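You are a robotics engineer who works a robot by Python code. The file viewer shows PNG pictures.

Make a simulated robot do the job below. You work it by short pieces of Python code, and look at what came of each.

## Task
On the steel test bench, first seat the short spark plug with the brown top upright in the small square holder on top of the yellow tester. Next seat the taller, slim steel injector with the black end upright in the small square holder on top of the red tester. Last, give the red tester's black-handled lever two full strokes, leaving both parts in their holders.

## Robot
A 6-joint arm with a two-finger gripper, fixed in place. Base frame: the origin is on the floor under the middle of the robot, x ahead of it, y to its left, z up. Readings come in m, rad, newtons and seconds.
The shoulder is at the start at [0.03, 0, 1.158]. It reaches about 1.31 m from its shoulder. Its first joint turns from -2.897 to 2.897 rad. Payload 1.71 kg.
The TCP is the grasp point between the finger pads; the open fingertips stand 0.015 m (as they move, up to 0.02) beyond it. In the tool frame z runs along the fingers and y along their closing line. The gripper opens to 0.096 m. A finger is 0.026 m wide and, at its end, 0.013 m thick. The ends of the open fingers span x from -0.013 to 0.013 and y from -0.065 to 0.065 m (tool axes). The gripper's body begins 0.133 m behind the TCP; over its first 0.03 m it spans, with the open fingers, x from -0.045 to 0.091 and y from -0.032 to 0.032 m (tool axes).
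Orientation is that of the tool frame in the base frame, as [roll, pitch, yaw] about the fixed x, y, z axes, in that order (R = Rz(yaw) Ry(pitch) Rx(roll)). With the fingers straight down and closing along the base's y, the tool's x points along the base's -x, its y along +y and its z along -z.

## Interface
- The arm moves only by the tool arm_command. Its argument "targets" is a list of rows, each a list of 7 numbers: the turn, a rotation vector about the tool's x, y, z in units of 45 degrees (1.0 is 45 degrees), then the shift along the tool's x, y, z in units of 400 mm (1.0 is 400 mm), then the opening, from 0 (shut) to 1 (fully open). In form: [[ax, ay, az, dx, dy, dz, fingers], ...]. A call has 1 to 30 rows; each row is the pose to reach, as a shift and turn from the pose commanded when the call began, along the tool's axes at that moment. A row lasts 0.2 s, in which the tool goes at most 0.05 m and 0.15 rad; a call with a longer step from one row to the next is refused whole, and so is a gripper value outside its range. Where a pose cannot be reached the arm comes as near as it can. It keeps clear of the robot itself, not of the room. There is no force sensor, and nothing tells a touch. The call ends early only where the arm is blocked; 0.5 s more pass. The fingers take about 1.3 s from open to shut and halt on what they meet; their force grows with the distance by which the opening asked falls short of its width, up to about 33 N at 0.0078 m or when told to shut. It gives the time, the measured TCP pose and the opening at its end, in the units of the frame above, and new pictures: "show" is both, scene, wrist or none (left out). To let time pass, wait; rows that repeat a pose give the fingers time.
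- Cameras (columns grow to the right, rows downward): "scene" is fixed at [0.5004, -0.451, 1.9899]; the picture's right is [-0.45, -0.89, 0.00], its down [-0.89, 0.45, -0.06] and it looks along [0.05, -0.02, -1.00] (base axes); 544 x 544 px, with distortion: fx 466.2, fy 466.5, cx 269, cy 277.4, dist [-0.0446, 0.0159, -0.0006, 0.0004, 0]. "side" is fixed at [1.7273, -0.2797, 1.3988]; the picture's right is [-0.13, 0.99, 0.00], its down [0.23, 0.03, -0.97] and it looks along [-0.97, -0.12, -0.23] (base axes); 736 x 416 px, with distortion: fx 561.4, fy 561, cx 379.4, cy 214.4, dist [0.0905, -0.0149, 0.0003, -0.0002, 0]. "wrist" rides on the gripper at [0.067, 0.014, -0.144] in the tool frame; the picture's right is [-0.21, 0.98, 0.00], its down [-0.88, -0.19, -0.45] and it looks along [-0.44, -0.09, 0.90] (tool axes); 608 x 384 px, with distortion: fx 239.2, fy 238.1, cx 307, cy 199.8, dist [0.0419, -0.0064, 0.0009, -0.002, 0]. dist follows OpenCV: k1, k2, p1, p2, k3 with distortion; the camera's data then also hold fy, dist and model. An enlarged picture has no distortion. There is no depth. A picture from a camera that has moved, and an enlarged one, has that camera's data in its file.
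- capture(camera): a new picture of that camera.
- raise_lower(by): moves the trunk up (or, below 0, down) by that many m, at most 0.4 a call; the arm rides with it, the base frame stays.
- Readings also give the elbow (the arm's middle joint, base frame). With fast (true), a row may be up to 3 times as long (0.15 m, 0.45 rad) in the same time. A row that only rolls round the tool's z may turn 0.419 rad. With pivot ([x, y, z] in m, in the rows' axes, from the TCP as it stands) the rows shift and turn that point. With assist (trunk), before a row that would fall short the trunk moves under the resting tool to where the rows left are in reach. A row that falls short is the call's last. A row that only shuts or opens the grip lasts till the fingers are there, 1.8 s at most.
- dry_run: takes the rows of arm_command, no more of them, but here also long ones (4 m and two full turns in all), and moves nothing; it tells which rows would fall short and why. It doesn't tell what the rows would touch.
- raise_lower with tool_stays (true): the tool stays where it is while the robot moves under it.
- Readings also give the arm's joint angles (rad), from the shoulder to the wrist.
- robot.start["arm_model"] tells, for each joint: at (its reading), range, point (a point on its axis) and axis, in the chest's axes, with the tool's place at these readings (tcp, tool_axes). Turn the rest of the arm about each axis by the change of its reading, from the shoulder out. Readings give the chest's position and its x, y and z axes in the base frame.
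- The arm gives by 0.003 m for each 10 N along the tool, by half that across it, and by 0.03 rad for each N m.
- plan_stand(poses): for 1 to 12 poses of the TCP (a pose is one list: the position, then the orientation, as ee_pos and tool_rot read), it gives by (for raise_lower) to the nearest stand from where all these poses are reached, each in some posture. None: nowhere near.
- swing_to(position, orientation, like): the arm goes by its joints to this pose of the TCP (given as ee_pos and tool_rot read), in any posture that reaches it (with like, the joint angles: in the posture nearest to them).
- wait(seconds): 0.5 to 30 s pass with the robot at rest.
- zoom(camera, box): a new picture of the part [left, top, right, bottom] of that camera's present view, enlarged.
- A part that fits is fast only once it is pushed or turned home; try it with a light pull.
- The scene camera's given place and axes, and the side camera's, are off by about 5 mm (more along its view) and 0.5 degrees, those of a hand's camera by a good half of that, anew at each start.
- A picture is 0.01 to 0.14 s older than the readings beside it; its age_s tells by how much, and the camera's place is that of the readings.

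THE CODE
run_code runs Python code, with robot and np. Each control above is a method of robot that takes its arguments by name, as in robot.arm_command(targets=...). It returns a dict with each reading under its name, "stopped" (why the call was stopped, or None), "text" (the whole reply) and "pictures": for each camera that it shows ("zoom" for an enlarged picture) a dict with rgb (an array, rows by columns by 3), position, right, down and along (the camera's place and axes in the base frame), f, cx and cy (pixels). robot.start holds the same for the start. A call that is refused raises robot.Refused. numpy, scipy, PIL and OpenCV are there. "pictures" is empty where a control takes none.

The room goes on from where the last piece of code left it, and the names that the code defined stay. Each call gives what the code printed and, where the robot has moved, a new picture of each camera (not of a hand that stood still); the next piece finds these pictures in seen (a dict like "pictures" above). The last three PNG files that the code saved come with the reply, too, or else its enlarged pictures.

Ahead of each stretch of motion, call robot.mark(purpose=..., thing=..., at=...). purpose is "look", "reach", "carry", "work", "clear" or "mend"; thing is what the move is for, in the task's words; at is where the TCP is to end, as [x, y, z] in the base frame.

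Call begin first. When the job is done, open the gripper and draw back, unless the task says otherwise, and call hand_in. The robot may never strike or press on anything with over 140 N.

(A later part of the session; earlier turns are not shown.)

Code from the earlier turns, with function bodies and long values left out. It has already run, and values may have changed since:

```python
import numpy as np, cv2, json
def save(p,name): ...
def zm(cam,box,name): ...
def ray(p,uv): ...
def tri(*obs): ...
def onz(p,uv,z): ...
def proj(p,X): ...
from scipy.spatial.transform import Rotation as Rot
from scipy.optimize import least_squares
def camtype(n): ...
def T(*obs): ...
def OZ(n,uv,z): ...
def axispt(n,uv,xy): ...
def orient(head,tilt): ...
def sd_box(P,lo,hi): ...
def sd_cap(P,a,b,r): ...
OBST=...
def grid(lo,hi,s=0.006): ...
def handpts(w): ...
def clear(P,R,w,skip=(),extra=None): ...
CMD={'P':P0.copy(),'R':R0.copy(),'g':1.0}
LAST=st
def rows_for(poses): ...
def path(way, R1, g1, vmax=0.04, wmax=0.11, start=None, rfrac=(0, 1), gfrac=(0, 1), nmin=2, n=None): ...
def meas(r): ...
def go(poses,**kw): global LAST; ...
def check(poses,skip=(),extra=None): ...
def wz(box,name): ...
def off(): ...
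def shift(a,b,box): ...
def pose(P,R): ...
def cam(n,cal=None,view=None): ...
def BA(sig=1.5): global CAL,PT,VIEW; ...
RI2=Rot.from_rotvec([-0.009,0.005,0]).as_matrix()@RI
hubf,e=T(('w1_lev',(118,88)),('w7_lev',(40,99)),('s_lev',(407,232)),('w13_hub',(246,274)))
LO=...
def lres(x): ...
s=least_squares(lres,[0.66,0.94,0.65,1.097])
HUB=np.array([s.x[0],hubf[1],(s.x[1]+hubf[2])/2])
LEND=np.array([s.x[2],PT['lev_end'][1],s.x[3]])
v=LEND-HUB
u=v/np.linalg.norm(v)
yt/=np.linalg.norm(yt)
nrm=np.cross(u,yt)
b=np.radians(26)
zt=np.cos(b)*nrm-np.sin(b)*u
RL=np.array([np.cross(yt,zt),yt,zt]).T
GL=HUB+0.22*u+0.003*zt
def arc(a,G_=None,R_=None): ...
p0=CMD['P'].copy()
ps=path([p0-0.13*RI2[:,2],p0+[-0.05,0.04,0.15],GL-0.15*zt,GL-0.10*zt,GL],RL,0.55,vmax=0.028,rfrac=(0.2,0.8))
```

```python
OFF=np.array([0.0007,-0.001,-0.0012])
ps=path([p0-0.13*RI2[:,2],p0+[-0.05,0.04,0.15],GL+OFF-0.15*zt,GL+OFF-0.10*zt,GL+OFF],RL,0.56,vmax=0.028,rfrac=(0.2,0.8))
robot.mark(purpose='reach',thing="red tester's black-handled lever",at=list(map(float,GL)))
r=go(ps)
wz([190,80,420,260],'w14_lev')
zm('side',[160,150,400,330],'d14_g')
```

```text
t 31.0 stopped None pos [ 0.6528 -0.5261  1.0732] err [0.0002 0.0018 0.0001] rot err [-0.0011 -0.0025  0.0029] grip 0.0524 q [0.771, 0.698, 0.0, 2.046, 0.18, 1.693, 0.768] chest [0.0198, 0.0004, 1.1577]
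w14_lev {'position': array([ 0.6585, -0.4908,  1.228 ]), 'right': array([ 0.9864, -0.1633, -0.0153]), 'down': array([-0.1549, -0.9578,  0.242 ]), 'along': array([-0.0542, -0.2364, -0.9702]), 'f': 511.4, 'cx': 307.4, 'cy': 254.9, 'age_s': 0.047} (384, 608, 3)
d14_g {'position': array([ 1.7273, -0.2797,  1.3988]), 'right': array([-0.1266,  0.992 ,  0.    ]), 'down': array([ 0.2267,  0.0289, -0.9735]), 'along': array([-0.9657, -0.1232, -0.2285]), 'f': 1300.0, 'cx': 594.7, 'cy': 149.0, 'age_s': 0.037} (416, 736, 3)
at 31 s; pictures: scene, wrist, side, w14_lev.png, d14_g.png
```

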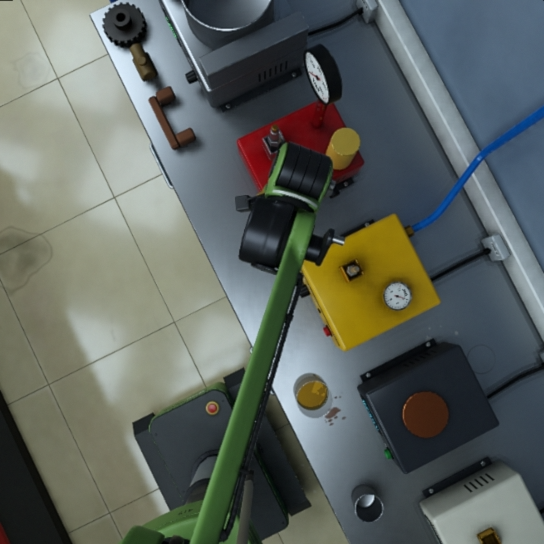

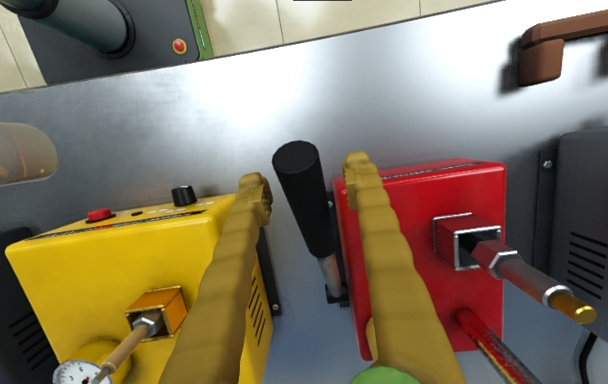

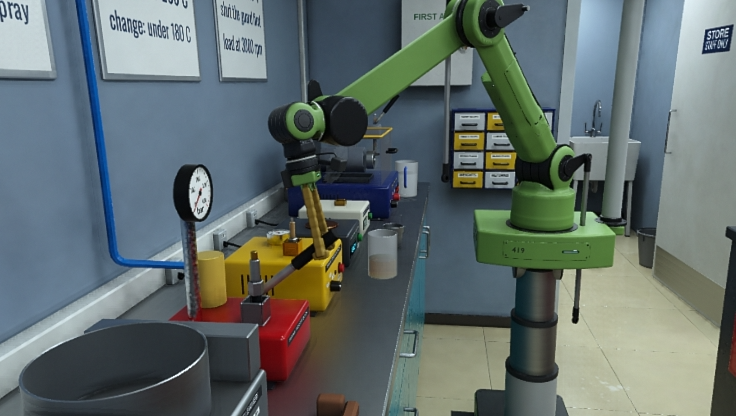

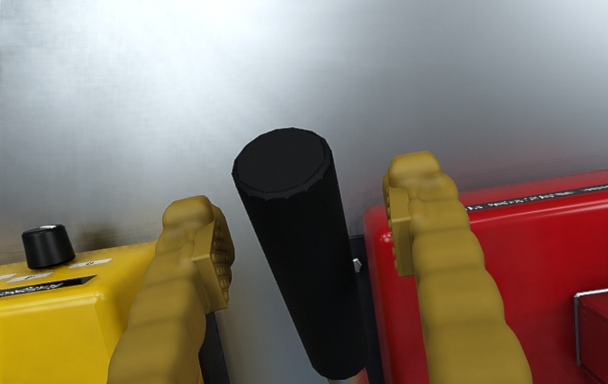

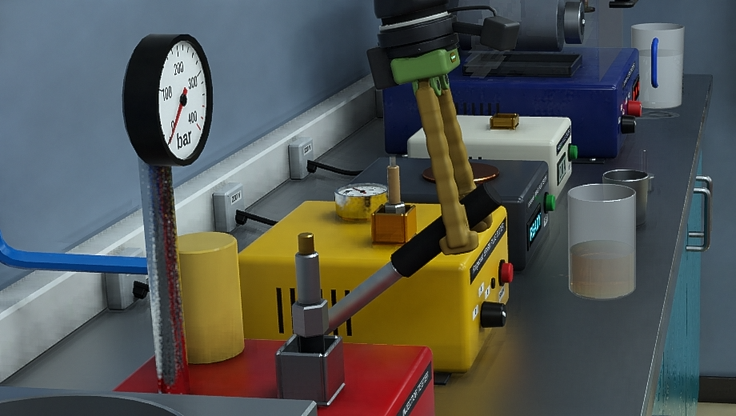

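```python
P14,R14=meas(LAST)
print(proj(cam('w14_lev'),LEND), proj(cam('w14_lev'),HUB+0.22*u), proj(cam('w14_lev'),P14))
le,e=T(('w14_lev',(282.5,161)),('d_hy',(612,114)),('s_plug',(93,207))); print(le,e)
o,d=ray(cam('w14_lev'),(282.5,161)); print('by wrist',o+d*np.linalg.norm(LEND-o))
wz([290,250,380,330],'w14_hub')
```

```text
[286.1998 168.4538] [309.8939 248.5085] [312.3284 240.3957]
[ 0.6502 -0.5007  1.0978] [0.0013, 0.0007, 0.0006]
by wrist [ 0.6498 -0.4995  1.0978]
w14_hub {'position': array([ 0.6585, -0.4908,  1.228 ]), 'right': array([ 0.9864, -0.1633, -0.0153]), 'down': array([-0.1549, -0.9578,  0.242 ]), 'along': array([-0.0542, -0.2364, -0.9702]), 'f': 1163.5, 'cx': 168.1, 'cy': -244.2, 'age_s': 0.047} (384, 608, 3)
at 31 s; pictures: w14_hub.png
```

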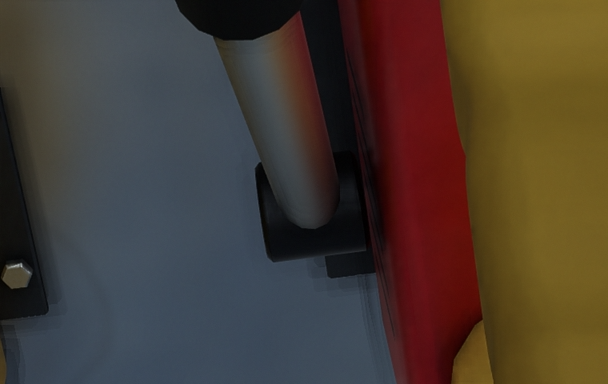

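```python
pg=CMD['P']+[-0.0015,0,0]
r=go([(pg,RL,0.3),(pg,RL,0.0)])
wz([190,80,420,260],'w15_lev')
PG,RG=meas(r); OFFL=pg-PG; print(OFFL)
def lang(p): return np.degrees(np.arctan2(p[2]-HUB[2],p[1]-HUB[1]))
A_NOW=0.0
def stroke_rows(a0,a1,step=5.0):
    n=max(2,int(np.ceil(abs(a1-a0)/step*1.3))); out=[]
    def ease(u_,a=0.23):
        v_=1/(1-a); return v_*u_*u_/(2*a) if u_<a else (1-v_*(1-u_)**2/(2*a) if u_>1-a else v_*(u_-a/2))
    for i in range(1,n+1):
        p,R=arc(a0+(a1-a0)*ease(i/n),PG,RL); out.append((p+OFFL,R,0.0))
    return out
def report(r,a):
    p,R=meas(r); print('cmd',a,'actual',round(lang(PG)-lang(p),2),'radius change',round(np.hypot(*(p-HUB)[1:])-np.hypot(*(PG-HUB)[1:]),4),'dx',round(p[0]-PG[0],4))
    return lang(PG)-lang(p)
if 0.02<r['grip_width']<0.03:
    robot.mark(purpose='work',thing="red tester's black-handled lever",at=list(map(float,arc(35,PG,RL)[0])))
    r=go(stroke_rows(0,22)); A_NOW=22; report(r,22)
    wz([190,80,420,260],'w16_lev'); zm('side',[160,150,400,330],'d16_g')
    print(shift('w15_lev','w16_lev',(228,120,340,200)))
```

```text
t 32.1 stopped None pos [ 0.6501 -0.5247  1.0733] err [-0.001   0.0032  0.0002] rot err [-0.0012 -0.0005  0.0033] grip 0.0235 q [0.771, 0.698, 0.0, 2.044, 0.178, 1.695, 0.768] chest [0.0201, 0.0004, 1.1577]
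w15_lev {'position': array([ 0.66  , -0.4923,  1.228 ]), 'right': array([ 0.986 , -0.1657, -0.017 ]), 'down': array([-0.1566, -0.957 ,  0.2443]), 'along': array([-0.0568, -0.2383, -0.9695]), 'f': 511.4, 'cx': 307.4, 'cy': 254.9, 'age_s': 0.051} (384, 608, 3)
[ 0.001  -0.0032 -0.0002]
t 33.7 stopped None pos [ 0.6526 -0.4896  1.002 ] err [0.0015 0.0016 0.0042] rot err [-0.0015 -0.     -0.0002] grip 0.0235 q [0.642, 0.634, 0.0, 2.281, -0.117, 1.44, 0.897] chest [0.0199, 0.0008, 1.1577]
cmd 22 actual 20.87 radius change -0.0005 dx 0.0025
w16_lev {'position': array([ 0.6597, -0.3989,  1.1313]), 'right': array([ 0.9856, -0.1627,  0.0468]), 'down': array([-0.1589, -0.7944,  0.5864]), 'along': array([-0.0582, -0.5853, -0.8087]), 'f': 511.4, 'cx': 307.4, 'cy': 254.9, 'age_s': 0.039} (384, 608, 3)
d16_g {'position': array([ 1.7273, -0.2797,  1.3988]), 'right': array([-0.1266,  0.992 ,  0.    ]), 'down': array([ 0.2267,  0.0289, -0.9735]), 'along': array([-0.9657, -0.1232, -0.2285]), 'f': 1300.0, 'cx': 594.7, 'cy': 149.0, 'age_s': 0.03} (416, 736, 3)
(np.float32(-0.18), np.float32(0.6), 0.965)
at 34 s; pictures: scene, wrist, side, w15_lev.png, w16_lev.png, d16_g.png
```

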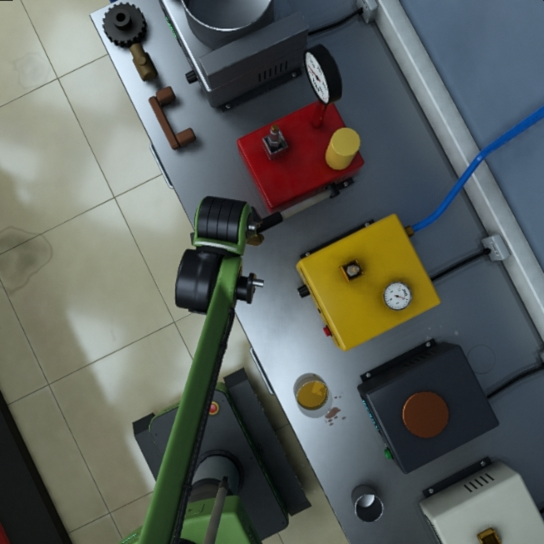

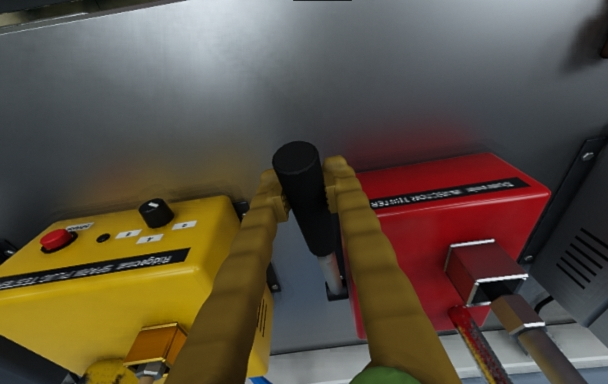

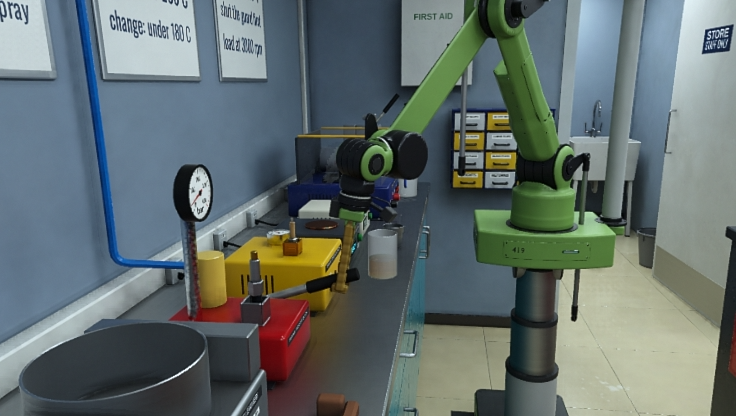

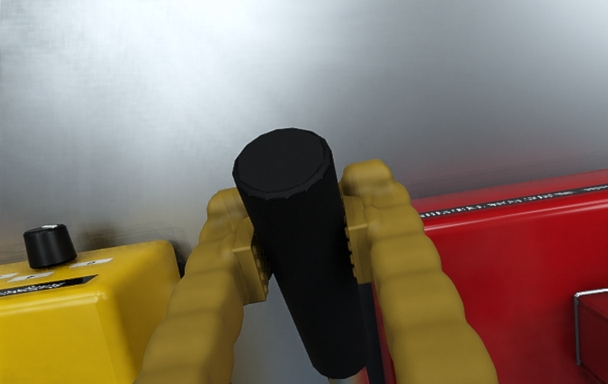

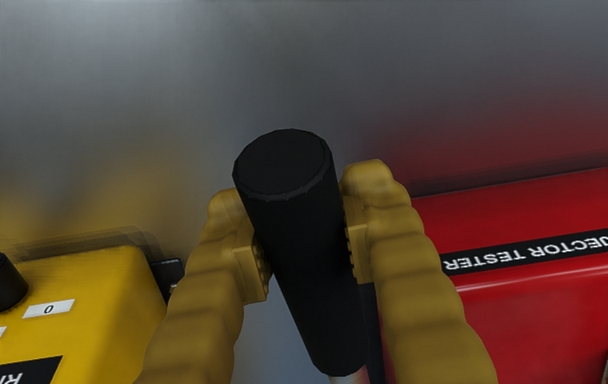

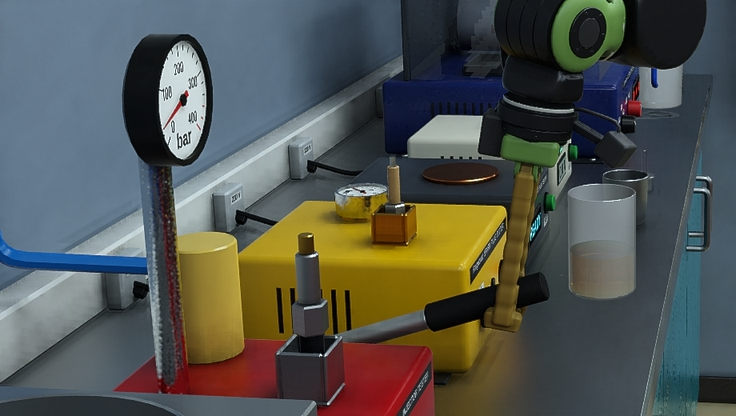

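```python
act=20.87
for a in (26.5,31,35.5,40,43.5):
    r=go(stroke_rows(A_NOW,a)); new=report(r,a); gain=(new-act)/(a-A_NOW); A_NOW=a; act=new
    wz([190,80,420,260],'w17_lev'); sh=shift('w15_lev','w17_lev',(228,120,340,200)); print('gain',gain,'slip',sh)
    if r['stopped'] or gain<0.72 or abs(sh[1])>4: break
zm('side',[160,150,400,330],'d17_g')
```

```text
t 34.4 stopped None pos [ 0.652  -0.4866  0.9853] err [0.0009 0.0008 0.0043] rot err [-0.005  -0.0014 -0.0006] grip 0.0235 q [0.616, 0.642, 0.0, 2.335, -0.187, 1.396, 0.932] chest [0.02, 0.0008, 1.1577]
cmd 26.5 actual 25.31 radius change -0.0016 dx 0.0019
w17_lev {'position': array([ 0.6591, -0.3846,  1.1071]), 'right': array([ 0.9857, -0.1565,  0.0622]), 'down': array([-0.1592, -0.7453,  0.6475]), 'along': array([-0.055 , -0.6482, -0.7595]), 'f': 511.4, 'cx': 307.4, 'cy': 254.9, 'age_s': 0.042} (384, 608, 3)
gain 0.9870926175221812 slip (np.float32(-0.14), np.float32(0.74), 0.973)
t 35.0 stopped None pos [ 0.6518 -0.4823  0.9689] err [0.0007 0.0026 0.005 ] rot err [-0.0074 -0.0038 -0.0007] grip 0.0235 q [0.592, 0.656, 0.0, 2.391, -0.257, 1.358, 0.967] chest [0.0199, 0.0007, 1.1577]
cmd 31 actual 29.74 radius change -0.0001 dx 0.0017
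w17_lev {'position': array([ 0.6608, -0.3725,  1.0821]), 'right': array([ 0.9855, -0.1523,  0.0757]), 'down': array([-0.161 , -0.6922,  0.7035]), 'along': array([-0.0547, -0.7055, -0.7066]), 'f': 511.4, 'cx': 307.4, 'cy': 254.9, 'age_s': 0.027} (384, 608, 3)
gain 0.9830078420304302 slip (np.float32(-0.09), np.float32(0.85), 0.973)
t 35.7 stopped None pos [ 0.6524 -0.4801  0.9523] err [0.0013 0.0036 0.0056] rot err [-0.0029 -0.0049 -0.0001] grip 0.0235 q [0.569, 0.677, 0.0, 2.445, -0.328, 1.325, 1.004] chest [0.0199, 0.0009, 1.1577]
cmd 35.5 actual 34.1 radius change 0.0006 dx 0.0023
w17_lev {'position': array([ 0.6593, -0.3624,  1.0576]), 'right': array([ 0.9856, -0.1461,  0.0861]), 'down': array([-0.1603, -0.6366,  0.7544]), 'along': array([-0.0554, -0.7572, -0.6508]), 'f': 511.4, 'cx': 307.4, 'cy': 254.9, 'age_s': 0.03} (384, 608, 3)
gain 0.9690051757770521 slip (np.float32(-0.03), np.float32(0.97), 0.969)
t 36.5 stopped None pos [ 0.6509 -0.4799  0.9354] err [-0.0002  0.0041  0.0059] rot err [-0.0084 -0.0057  0.001 ] grip 0.0235 q [0.546, 0.709, 0.0, 2.505, -0.41, 1.292, 1.044] chest [0.0199, 0.001, 1.1577]
cmd 40 actual 38.49 radius change 0.0006 dx 0.0008
w17_lev {'position': array([ 0.6592, -0.3533,  1.0302]), 'right': array([ 0.9853, -0.1391,  0.0994]), 'down': array([-0.1618, -0.5718,  0.8043]), 'along': array([-0.055 , -0.8085, -0.5858]), 'f': 511.4, 'cx': 307.4, 'cy': 254.9, 'age_s': 0.049} (384, 608, 3)
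gain 0.9773739974148126 slip (np.float32(0.04), np.float32(1.18), 0.967)
t 37.3 stopped None pos [ 0.6519 -0.4814  0.9297] err [0.0008 0.0037 0.0136] rot err [ 0.0024 -0.0008  0.0012] grip 0.0235 q [0.531, 0.726, 0.0, 2.532, -0.461, 1.278, 1.066] chest [0.0175, 0.0006, 1.1575]
cmd 43.5 actual 40.0 radius change -0.0007 dx 0.0018
w17_lev {'position': array([ 0.6593, -0.3495,  1.0179]), 'right': array([ 0.9859, -0.1308,  0.1043]), 'down': array([-0.1585, -0.5306,  0.8326]), 'along': array([-0.0536, -0.8374, -0.5439]), 'f': 511.4, 'cx': 307.4, 'cy': 254.9, 'age_s': 0.052} (384, 608, 3)
gain 0.428971705331585 slip (np.float32(0.96), np.float32(8.93), 0.954)
d17_g {'position': array([ 1.7273, -0.2797,  1.3988]), 'right': array([-0.1266,  0.992 ,  0.    ]), 'down': array([ 0.2267,  0.0289, -0.9735]), 'along': array([-0.9657, -0.1232, -0.2285]), 'f': 1300.0, 'cx': 594.7, 'cy': 149.0, 'age_s': 0.042} (416, 736, 3)
at 37 s; pictures: scene, wrist, side, w17_lev.png, d17_g.png
```

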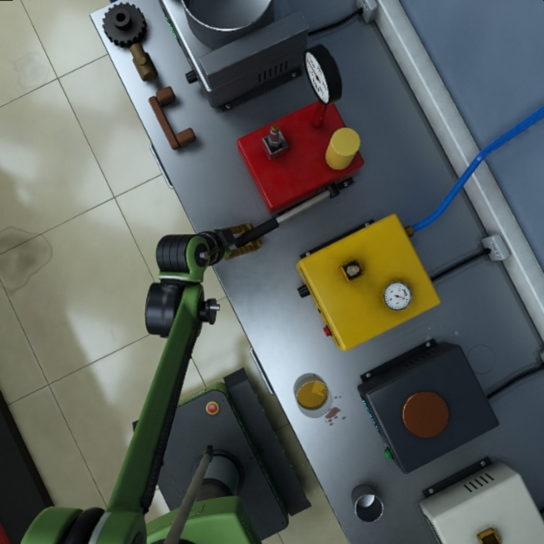

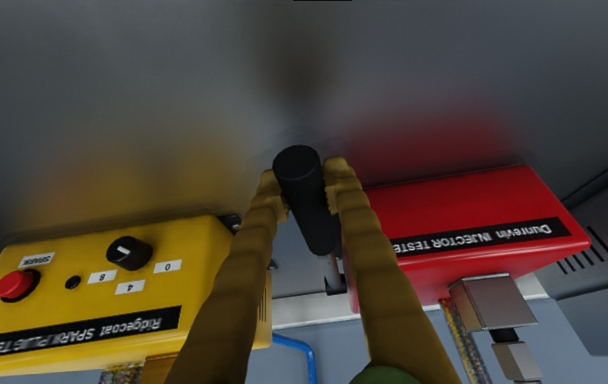

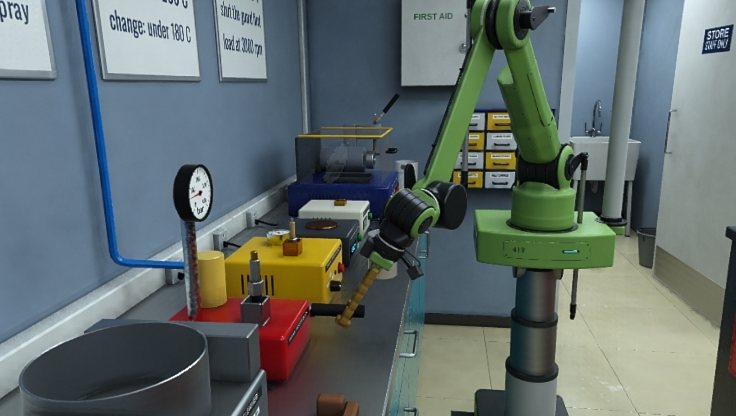

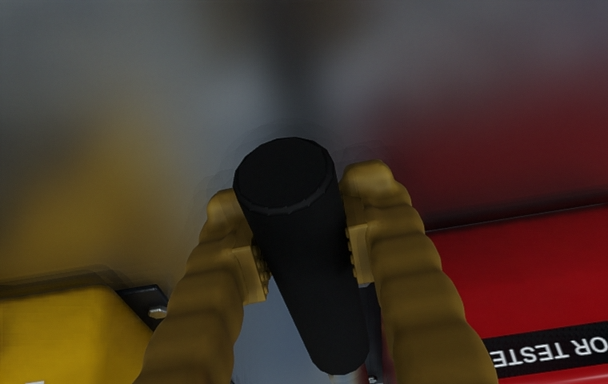

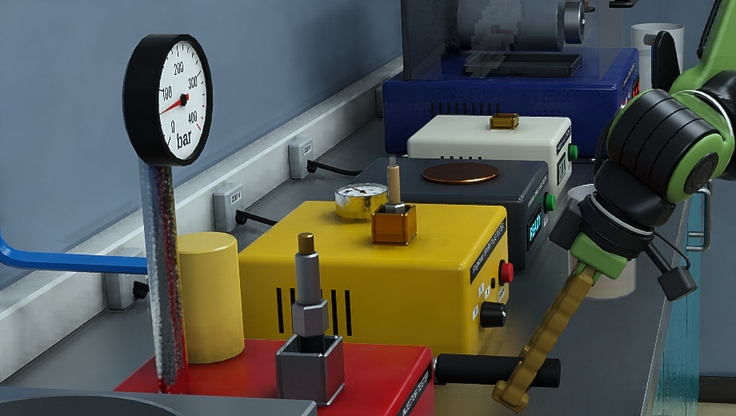

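```python
zm('side',[165,160,285,228],'d17_gauge')
robot.mark(purpose='work',thing="red tester's black-handled lever",at=list(map(float,PG)))
r=go(stroke_rows(A_NOW,0,step=5.5)); A_NOW=0; report(r,0)
wz([190,80,420,260],'w18_lev'); print(shift('w15_lev','w18_lev',(228,120,340,200)))
zm('side',[160,150,400,330],'d18_g'); print('lever vs rest',shift('d14_g','d18_g',(385,240,440,282)))
```

```text
d17_gauge {'position': array([ 1.7273, -0.2797,  1.3988]), 'right': array([-0.1266,  0.992 ,  0.    ]), 'down': array([ 0.2267,  0.0289, -0.9735]), 'along': array([-0.9657, -0.1232, -0.2285]), 'f': 3442.6, 'cx': 1305.4, 'cy': 332.7, 'age_s': 0.042} (416, 736, 3)
t 39.8 stopped None pos [ 0.6509 -0.5237  1.0725] err [-0.0002  0.0042 -0.0006] rot err [-0.0052 -0.0007  0.0013] grip 0.0235 q [0.77, 0.695, 0.0, 2.049, 0.178, 1.691, 0.77] chest [0.0184, -0.0003, 1.1572]
cmd 0 actual 0.32 radius change 0.0003 dx 0.0008
w18_lev {'position': array([ 0.6596, -0.4891,  1.227 ]), 'right': array([ 0.9864, -0.1639, -0.0139]), 'down': array([-0.1555, -0.9566,  0.2468]), 'along': array([-0.0538, -0.2412, -0.969 ]), 'f': 511.4, 'cx': 307.4, 'cy': 254.9, 'age_s': 0.044} (384, 608, 3)
(np.float32(0.96), np.float32(8.56), 0.99)
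d18_g {'position': array([ 1.7273, -0.2797,  1.3988]), 'right': array([-0.1266,  0.992 ,  0.    ]), 'down': array([ 0.2267,  0.0289, -0.9735]), 'along': array([-0.9657, -0.1232, -0.2285]), 'f': 1300.0, 'cx': 594.7, 'cy': 149.0, 'age_s': 0.034} (416, 736, 3)
lever vs rest (np.float32(-0.01), np.float32(0.0), 0.999)
at 40 s; pictures: scene, wrist, side, d17_gauge.png, w18_lev.png, d18_g.png
```

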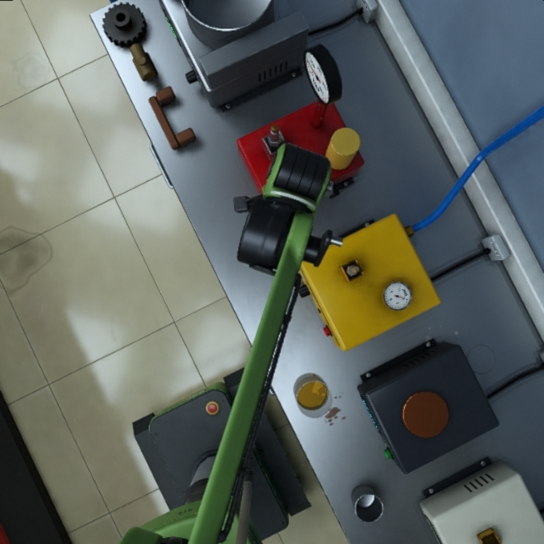

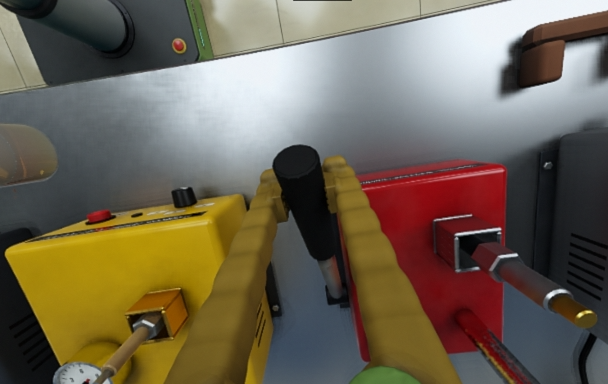

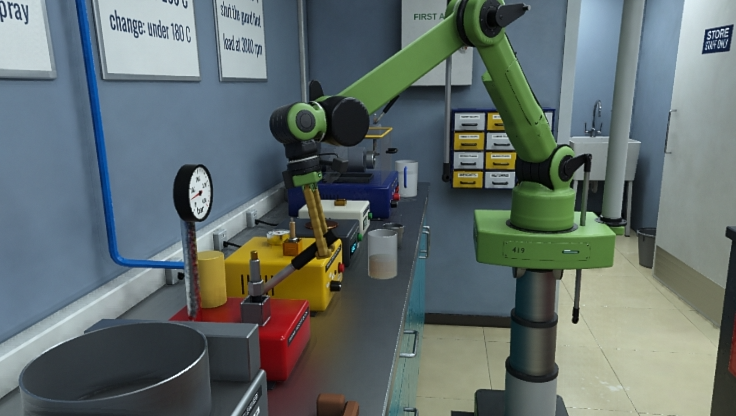

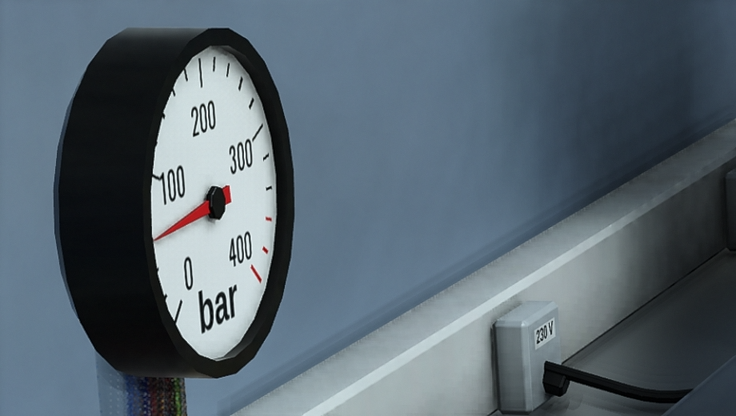

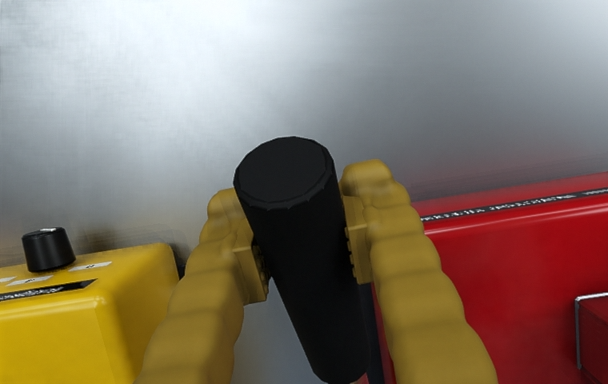

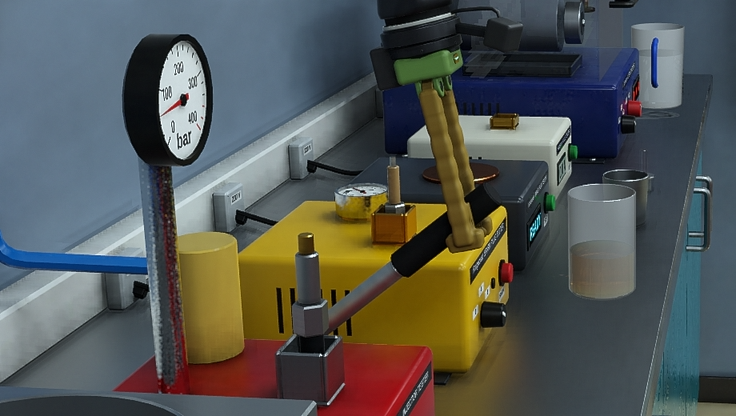

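```python
robot.mark(purpose='work',thing="red tester's black-handled lever",at=list(map(float,arc(40,PG,RL)[0])))
r=go(stroke_rows(0,42.7,step=4.5)); A_NOW=42.7; report(r,42.7)
wz([190,80,420,260],'w19_lev'); print(shift('w15_lev','w19_lev',(228,120,340,200)))
zm('side',[165,160,285,228],'d19_gauge')
zm('side',[160,150,400,330],'d19_g'); print('lever vs first bottom',shift('d17_g','d19_g',(440,348,495,392)),shift('d17_g','d19_g',(545,352,570,392)))
```

```text
t 42.7 stopped None pos [ 0.6513 -0.4806  0.9272] err [0.0002 0.0041 0.008 ] rot err [ 0.0056 -0.0045 -0.0012] grip 0.0235 q [0.536, 0.723, 0.0, 2.529, -0.445, 1.279, 1.063] chest [0.0187, 0.0009, 1.1577]
cmd 42.7 actual 40.64 radius change 0.0003 dx 0.0012
w19_lev {'position': array([ 0.6592, -0.3503,  1.0193]), 'right': array([ 0.9853, -0.1338,  0.106 ]), 'down': array([-0.1622, -0.5427,  0.8241]), 'along': array([-0.0527, -0.8292, -0.5564]), 'f': 511.4, 'cx': 307.4, 'cy': 254.9, 'age_s': 0.053} (384, 608, 3)
(np.float32(0.97), np.float32(10.77), 0.955)
d19_gauge {'position': array([ 1.7273, -0.2797,  1.3988]), 'right': array([-0.1266,  0.992 ,  0.    ]), 'down': array([ 0.2267,  0.0289, -0.9735]), 'along': array([-0.9657, -0.1232, -0.2285]), 'f': 3442.6, 'cx': 1305.4, 'cy': 332.7, 'age_s': 0.044} (416, 736, 3)
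d19_g {'position': array([ 1.7273, -0.2797,  1.3988]), 'right': array([-0.1266,  0.992 ,  0.    ]), 'down': array([ 0.2267,  0.0289, -0.9735]), 'along': array([-0.9657, -0.1232, -0.2285]), 'f': 1300.0, 'cx': 594.7, 'cy': 149.0, 'age_s': 0.044} (416, 736, 3)
lever vs first bottom (np.float32(0.22), np.float32(-0.0), 0.998) (np.float32(0.02), np.float32(-0.0), 0.999)
at 43 s; pictures: scene, wrist, side, w19_lev.png, d19_gauge.png, d19_g.png
```

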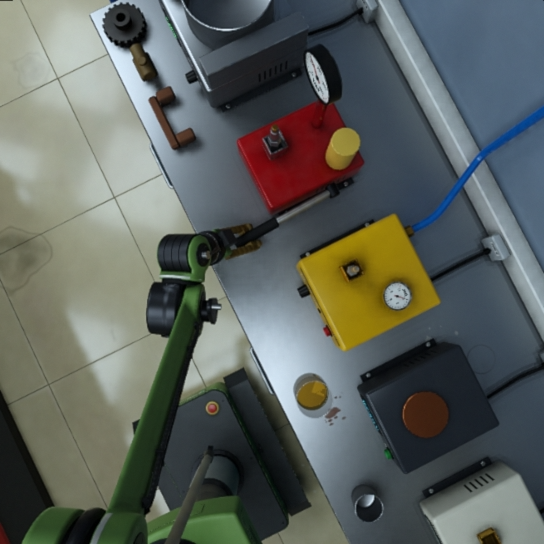

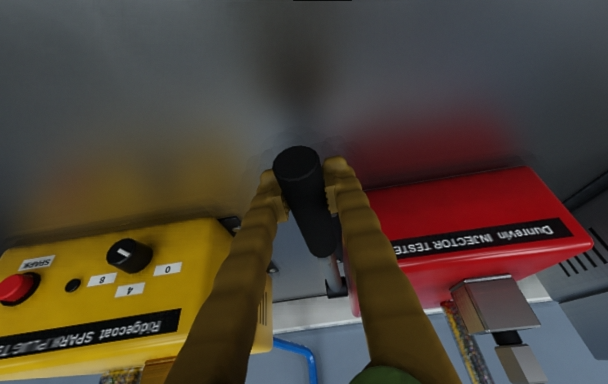

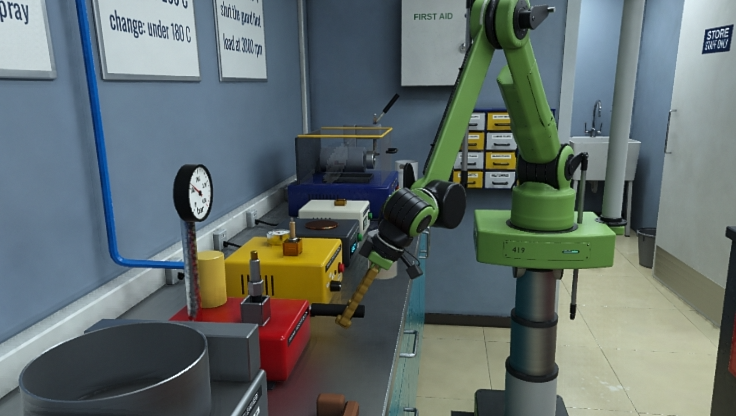

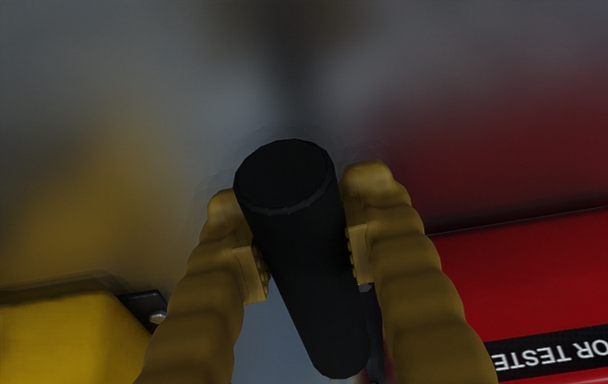

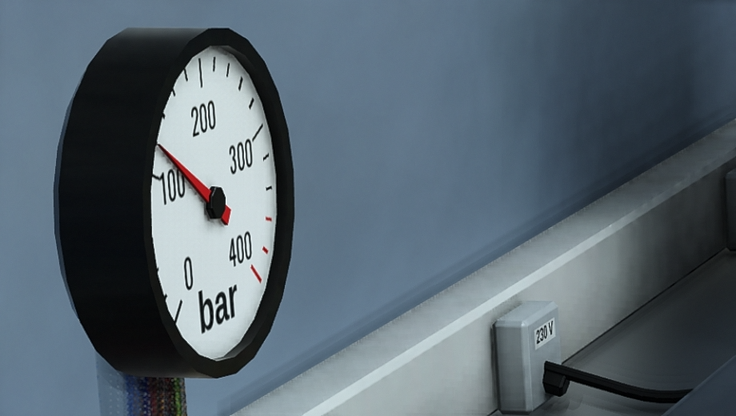

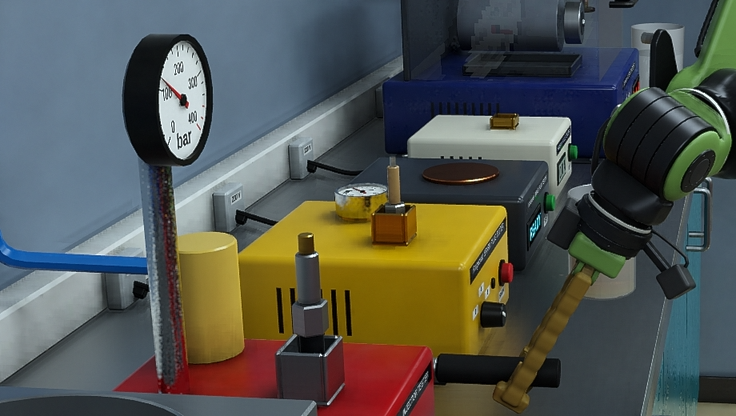

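```python
robot.mark(purpose='work',thing="red tester's black-handled lever",at=list(map(float,PG)))
r=go(stroke_rows(A_NOW,0.5,step=5.5)); A_NOW=0.5; report(r,0.5)
zm('side',[160,150,400,330],'d20_g'); sh=shift('d14_g','d20_g',(385,240,440,282)); print('lever vs rest',sh)
if abs(sh[1])<2.5:
    p0,Rr=CMD['P'].copy(),CMD['R'].copy()
    end=np.array([0.60,-0.38,1.25])
    ps=[(p0,Rr,0.6)]+path([p0-0.11*Rr[:,2],p0+[0,0.02,0.17],end],orient(-75,0),1.0,start=(p0,Rr,0.6),vmax=0.035,rfrac=(0.3,1),gfrac=(0.2,0.9))
    cl=[clear(p,r_,g*0.096)[0] for p,r_,g in ps]; print(cl)
    robot.mark(purpose='clear',thing="red tester's black-handled lever",at=list(map(float,end)))
    r=go(ps)
    zm('side',[160,150,400,330],'d21_g'); print('lever vs rest',shift('d14_g','d21_g',(385,240,440,282)))
    zm('scene',[215,95,415,295],'s21_g')
    zm('side',[215,205,345,335],'d21_b')
```

```text
t 45.0 stopped None pos [ 0.6514 -0.5242  1.0713] err [ 0.0003  0.0026 -0.0003] rot err [-0.0044 -0.003   0.0029] grip 0.0235 q [0.768, 0.693, 0.0, 2.051, 0.175, 1.684, 0.77] chest [0.018, -0.0, 1.1569]
cmd 0.5 actual 0.5 radius change -0.0008 dx 0.0013
d20_g {'position': array([ 1.7273, -0.2797,  1.3988]), 'right': array([-0.1266,  0.992 ,  0.    ]), 'down': array([ 0.2267,  0.0289, -0.9735]), 'along': array([-0.9657, -0.1232, -0.2285]), 'f': 1300.0, 'cx': 594.7, 'cy': 149.0, 'age_s': 0.035} (416, 736, 3)
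lever vs rest (np.float32(-0.0), np.float32(0.0), 0.999)
[(0.011, 'lever'), (0.012, 'lever'), (0.015, 'lever'), (0.022, 'lever'), (0.044, 'lever'), (0.068, 'lever'), (0.088, 'lever'), (0.107, 'lever'), (0.127, 'lever'), (0.148, 'lever'), (0.161, 'lever'), (0.165, 'lever')]
t 48.5 stopped None pos [ 0.5979 -0.3778  1.2512] err [-0.0021  0.0022  0.0012] rot err [-0.0023  0.001   0.0004] grip 0.0954 q [0.607, 0.243, 0.0, 1.857, 0.005, 1.557, 0.703] chest [0.0176, -0.0004, 1.157]
d21_g {'position': array([ 1.7273, -0.2797,  1.3988]), 'right': array([-0.1266,  0.992 ,  0.    ]), 'down': array([ 0.2267,  0.0289, -0.9735]), 'along': array([-0.9657, -0.1232, -0.2285]), 'f': 1300.0, 'cx': 594.7, 'cy': 149.0, 'age_s': 0.046} (416, 736, 3)
lever vs rest (np.float32(-0.01), np.float32(0.01), 0.999)
s21_g {'position': array([ 0.5004, -0.451 ,  1.9899]), 'right': array([-0.4498, -0.8931,  0.    ]), 'down': array([-0.8918,  0.4491, -0.0552]), 'along': array([ 0.0493, -0.0248, -0.9985]), 'f': 1257.3, 'cx': 146.5, 'cy': 496.1, 'age_s': 0.05} (544, 544, 3)
d21_b {'position': array([ 1.7273, -0.2797,  1.3988]), 'right': array([-0.1266,  0.992 ,  0.    ]), 'down': array([ 0.2267,  0.0289, -0.9735]), 'along': array([-0.9657, -0.1232, -0.2285]), 'f': 1802.8, 'cx': 684.9, 'cy': 30.1, 'age_s': 0.046} (416, 736, 3)
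at 48 s; pictures: scene, wrist, side, d21_g.png, s21_g.png, d21_b.png
```

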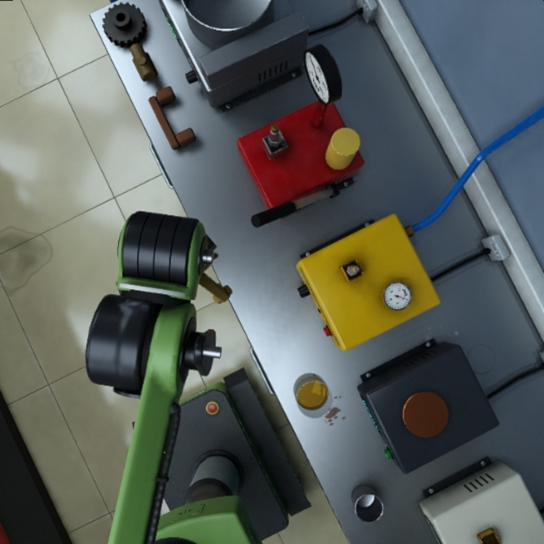

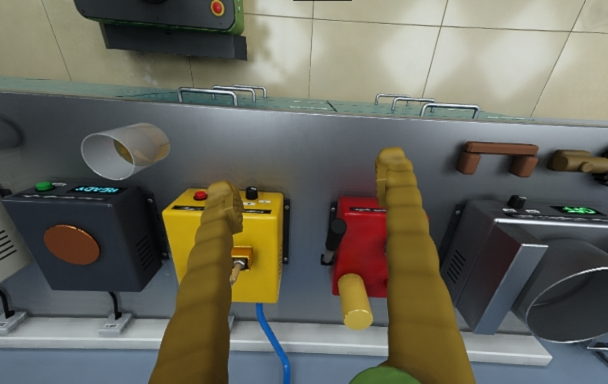

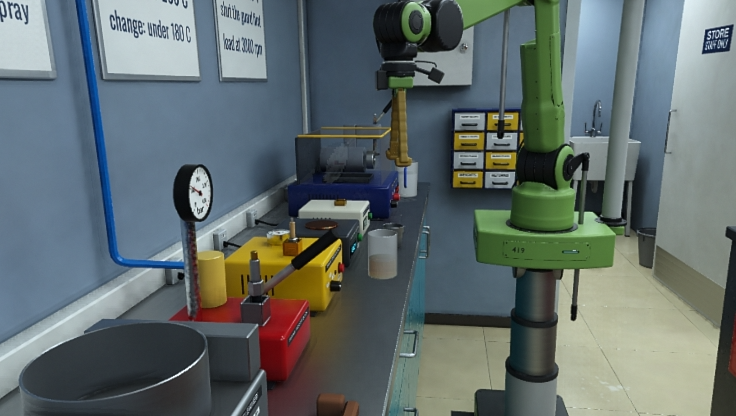

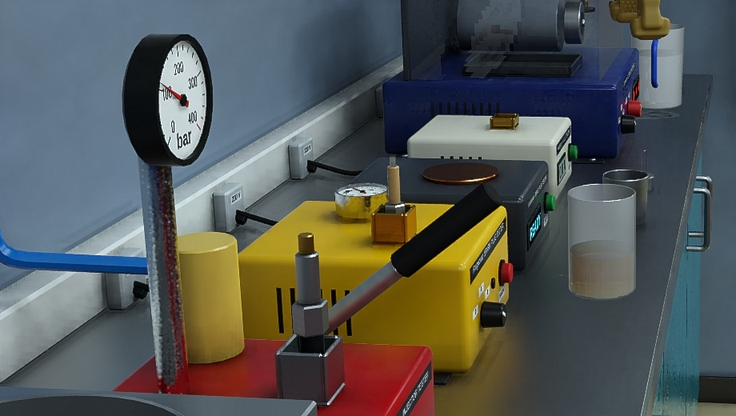

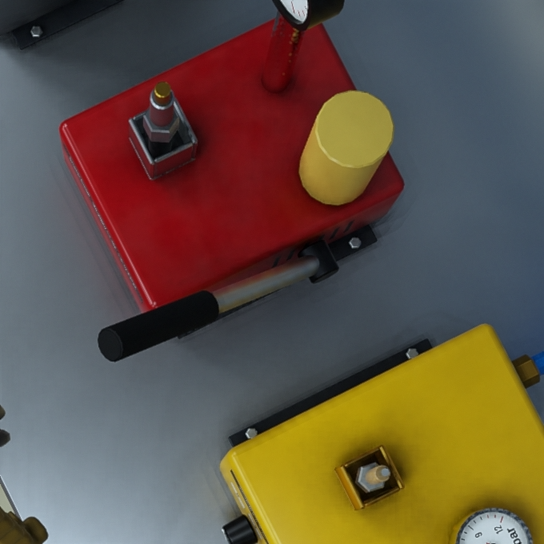

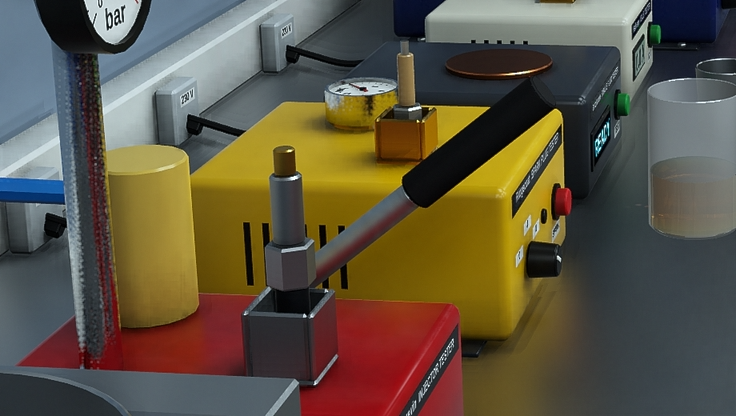

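Request:
hand_in()

```text
Handed in.
```

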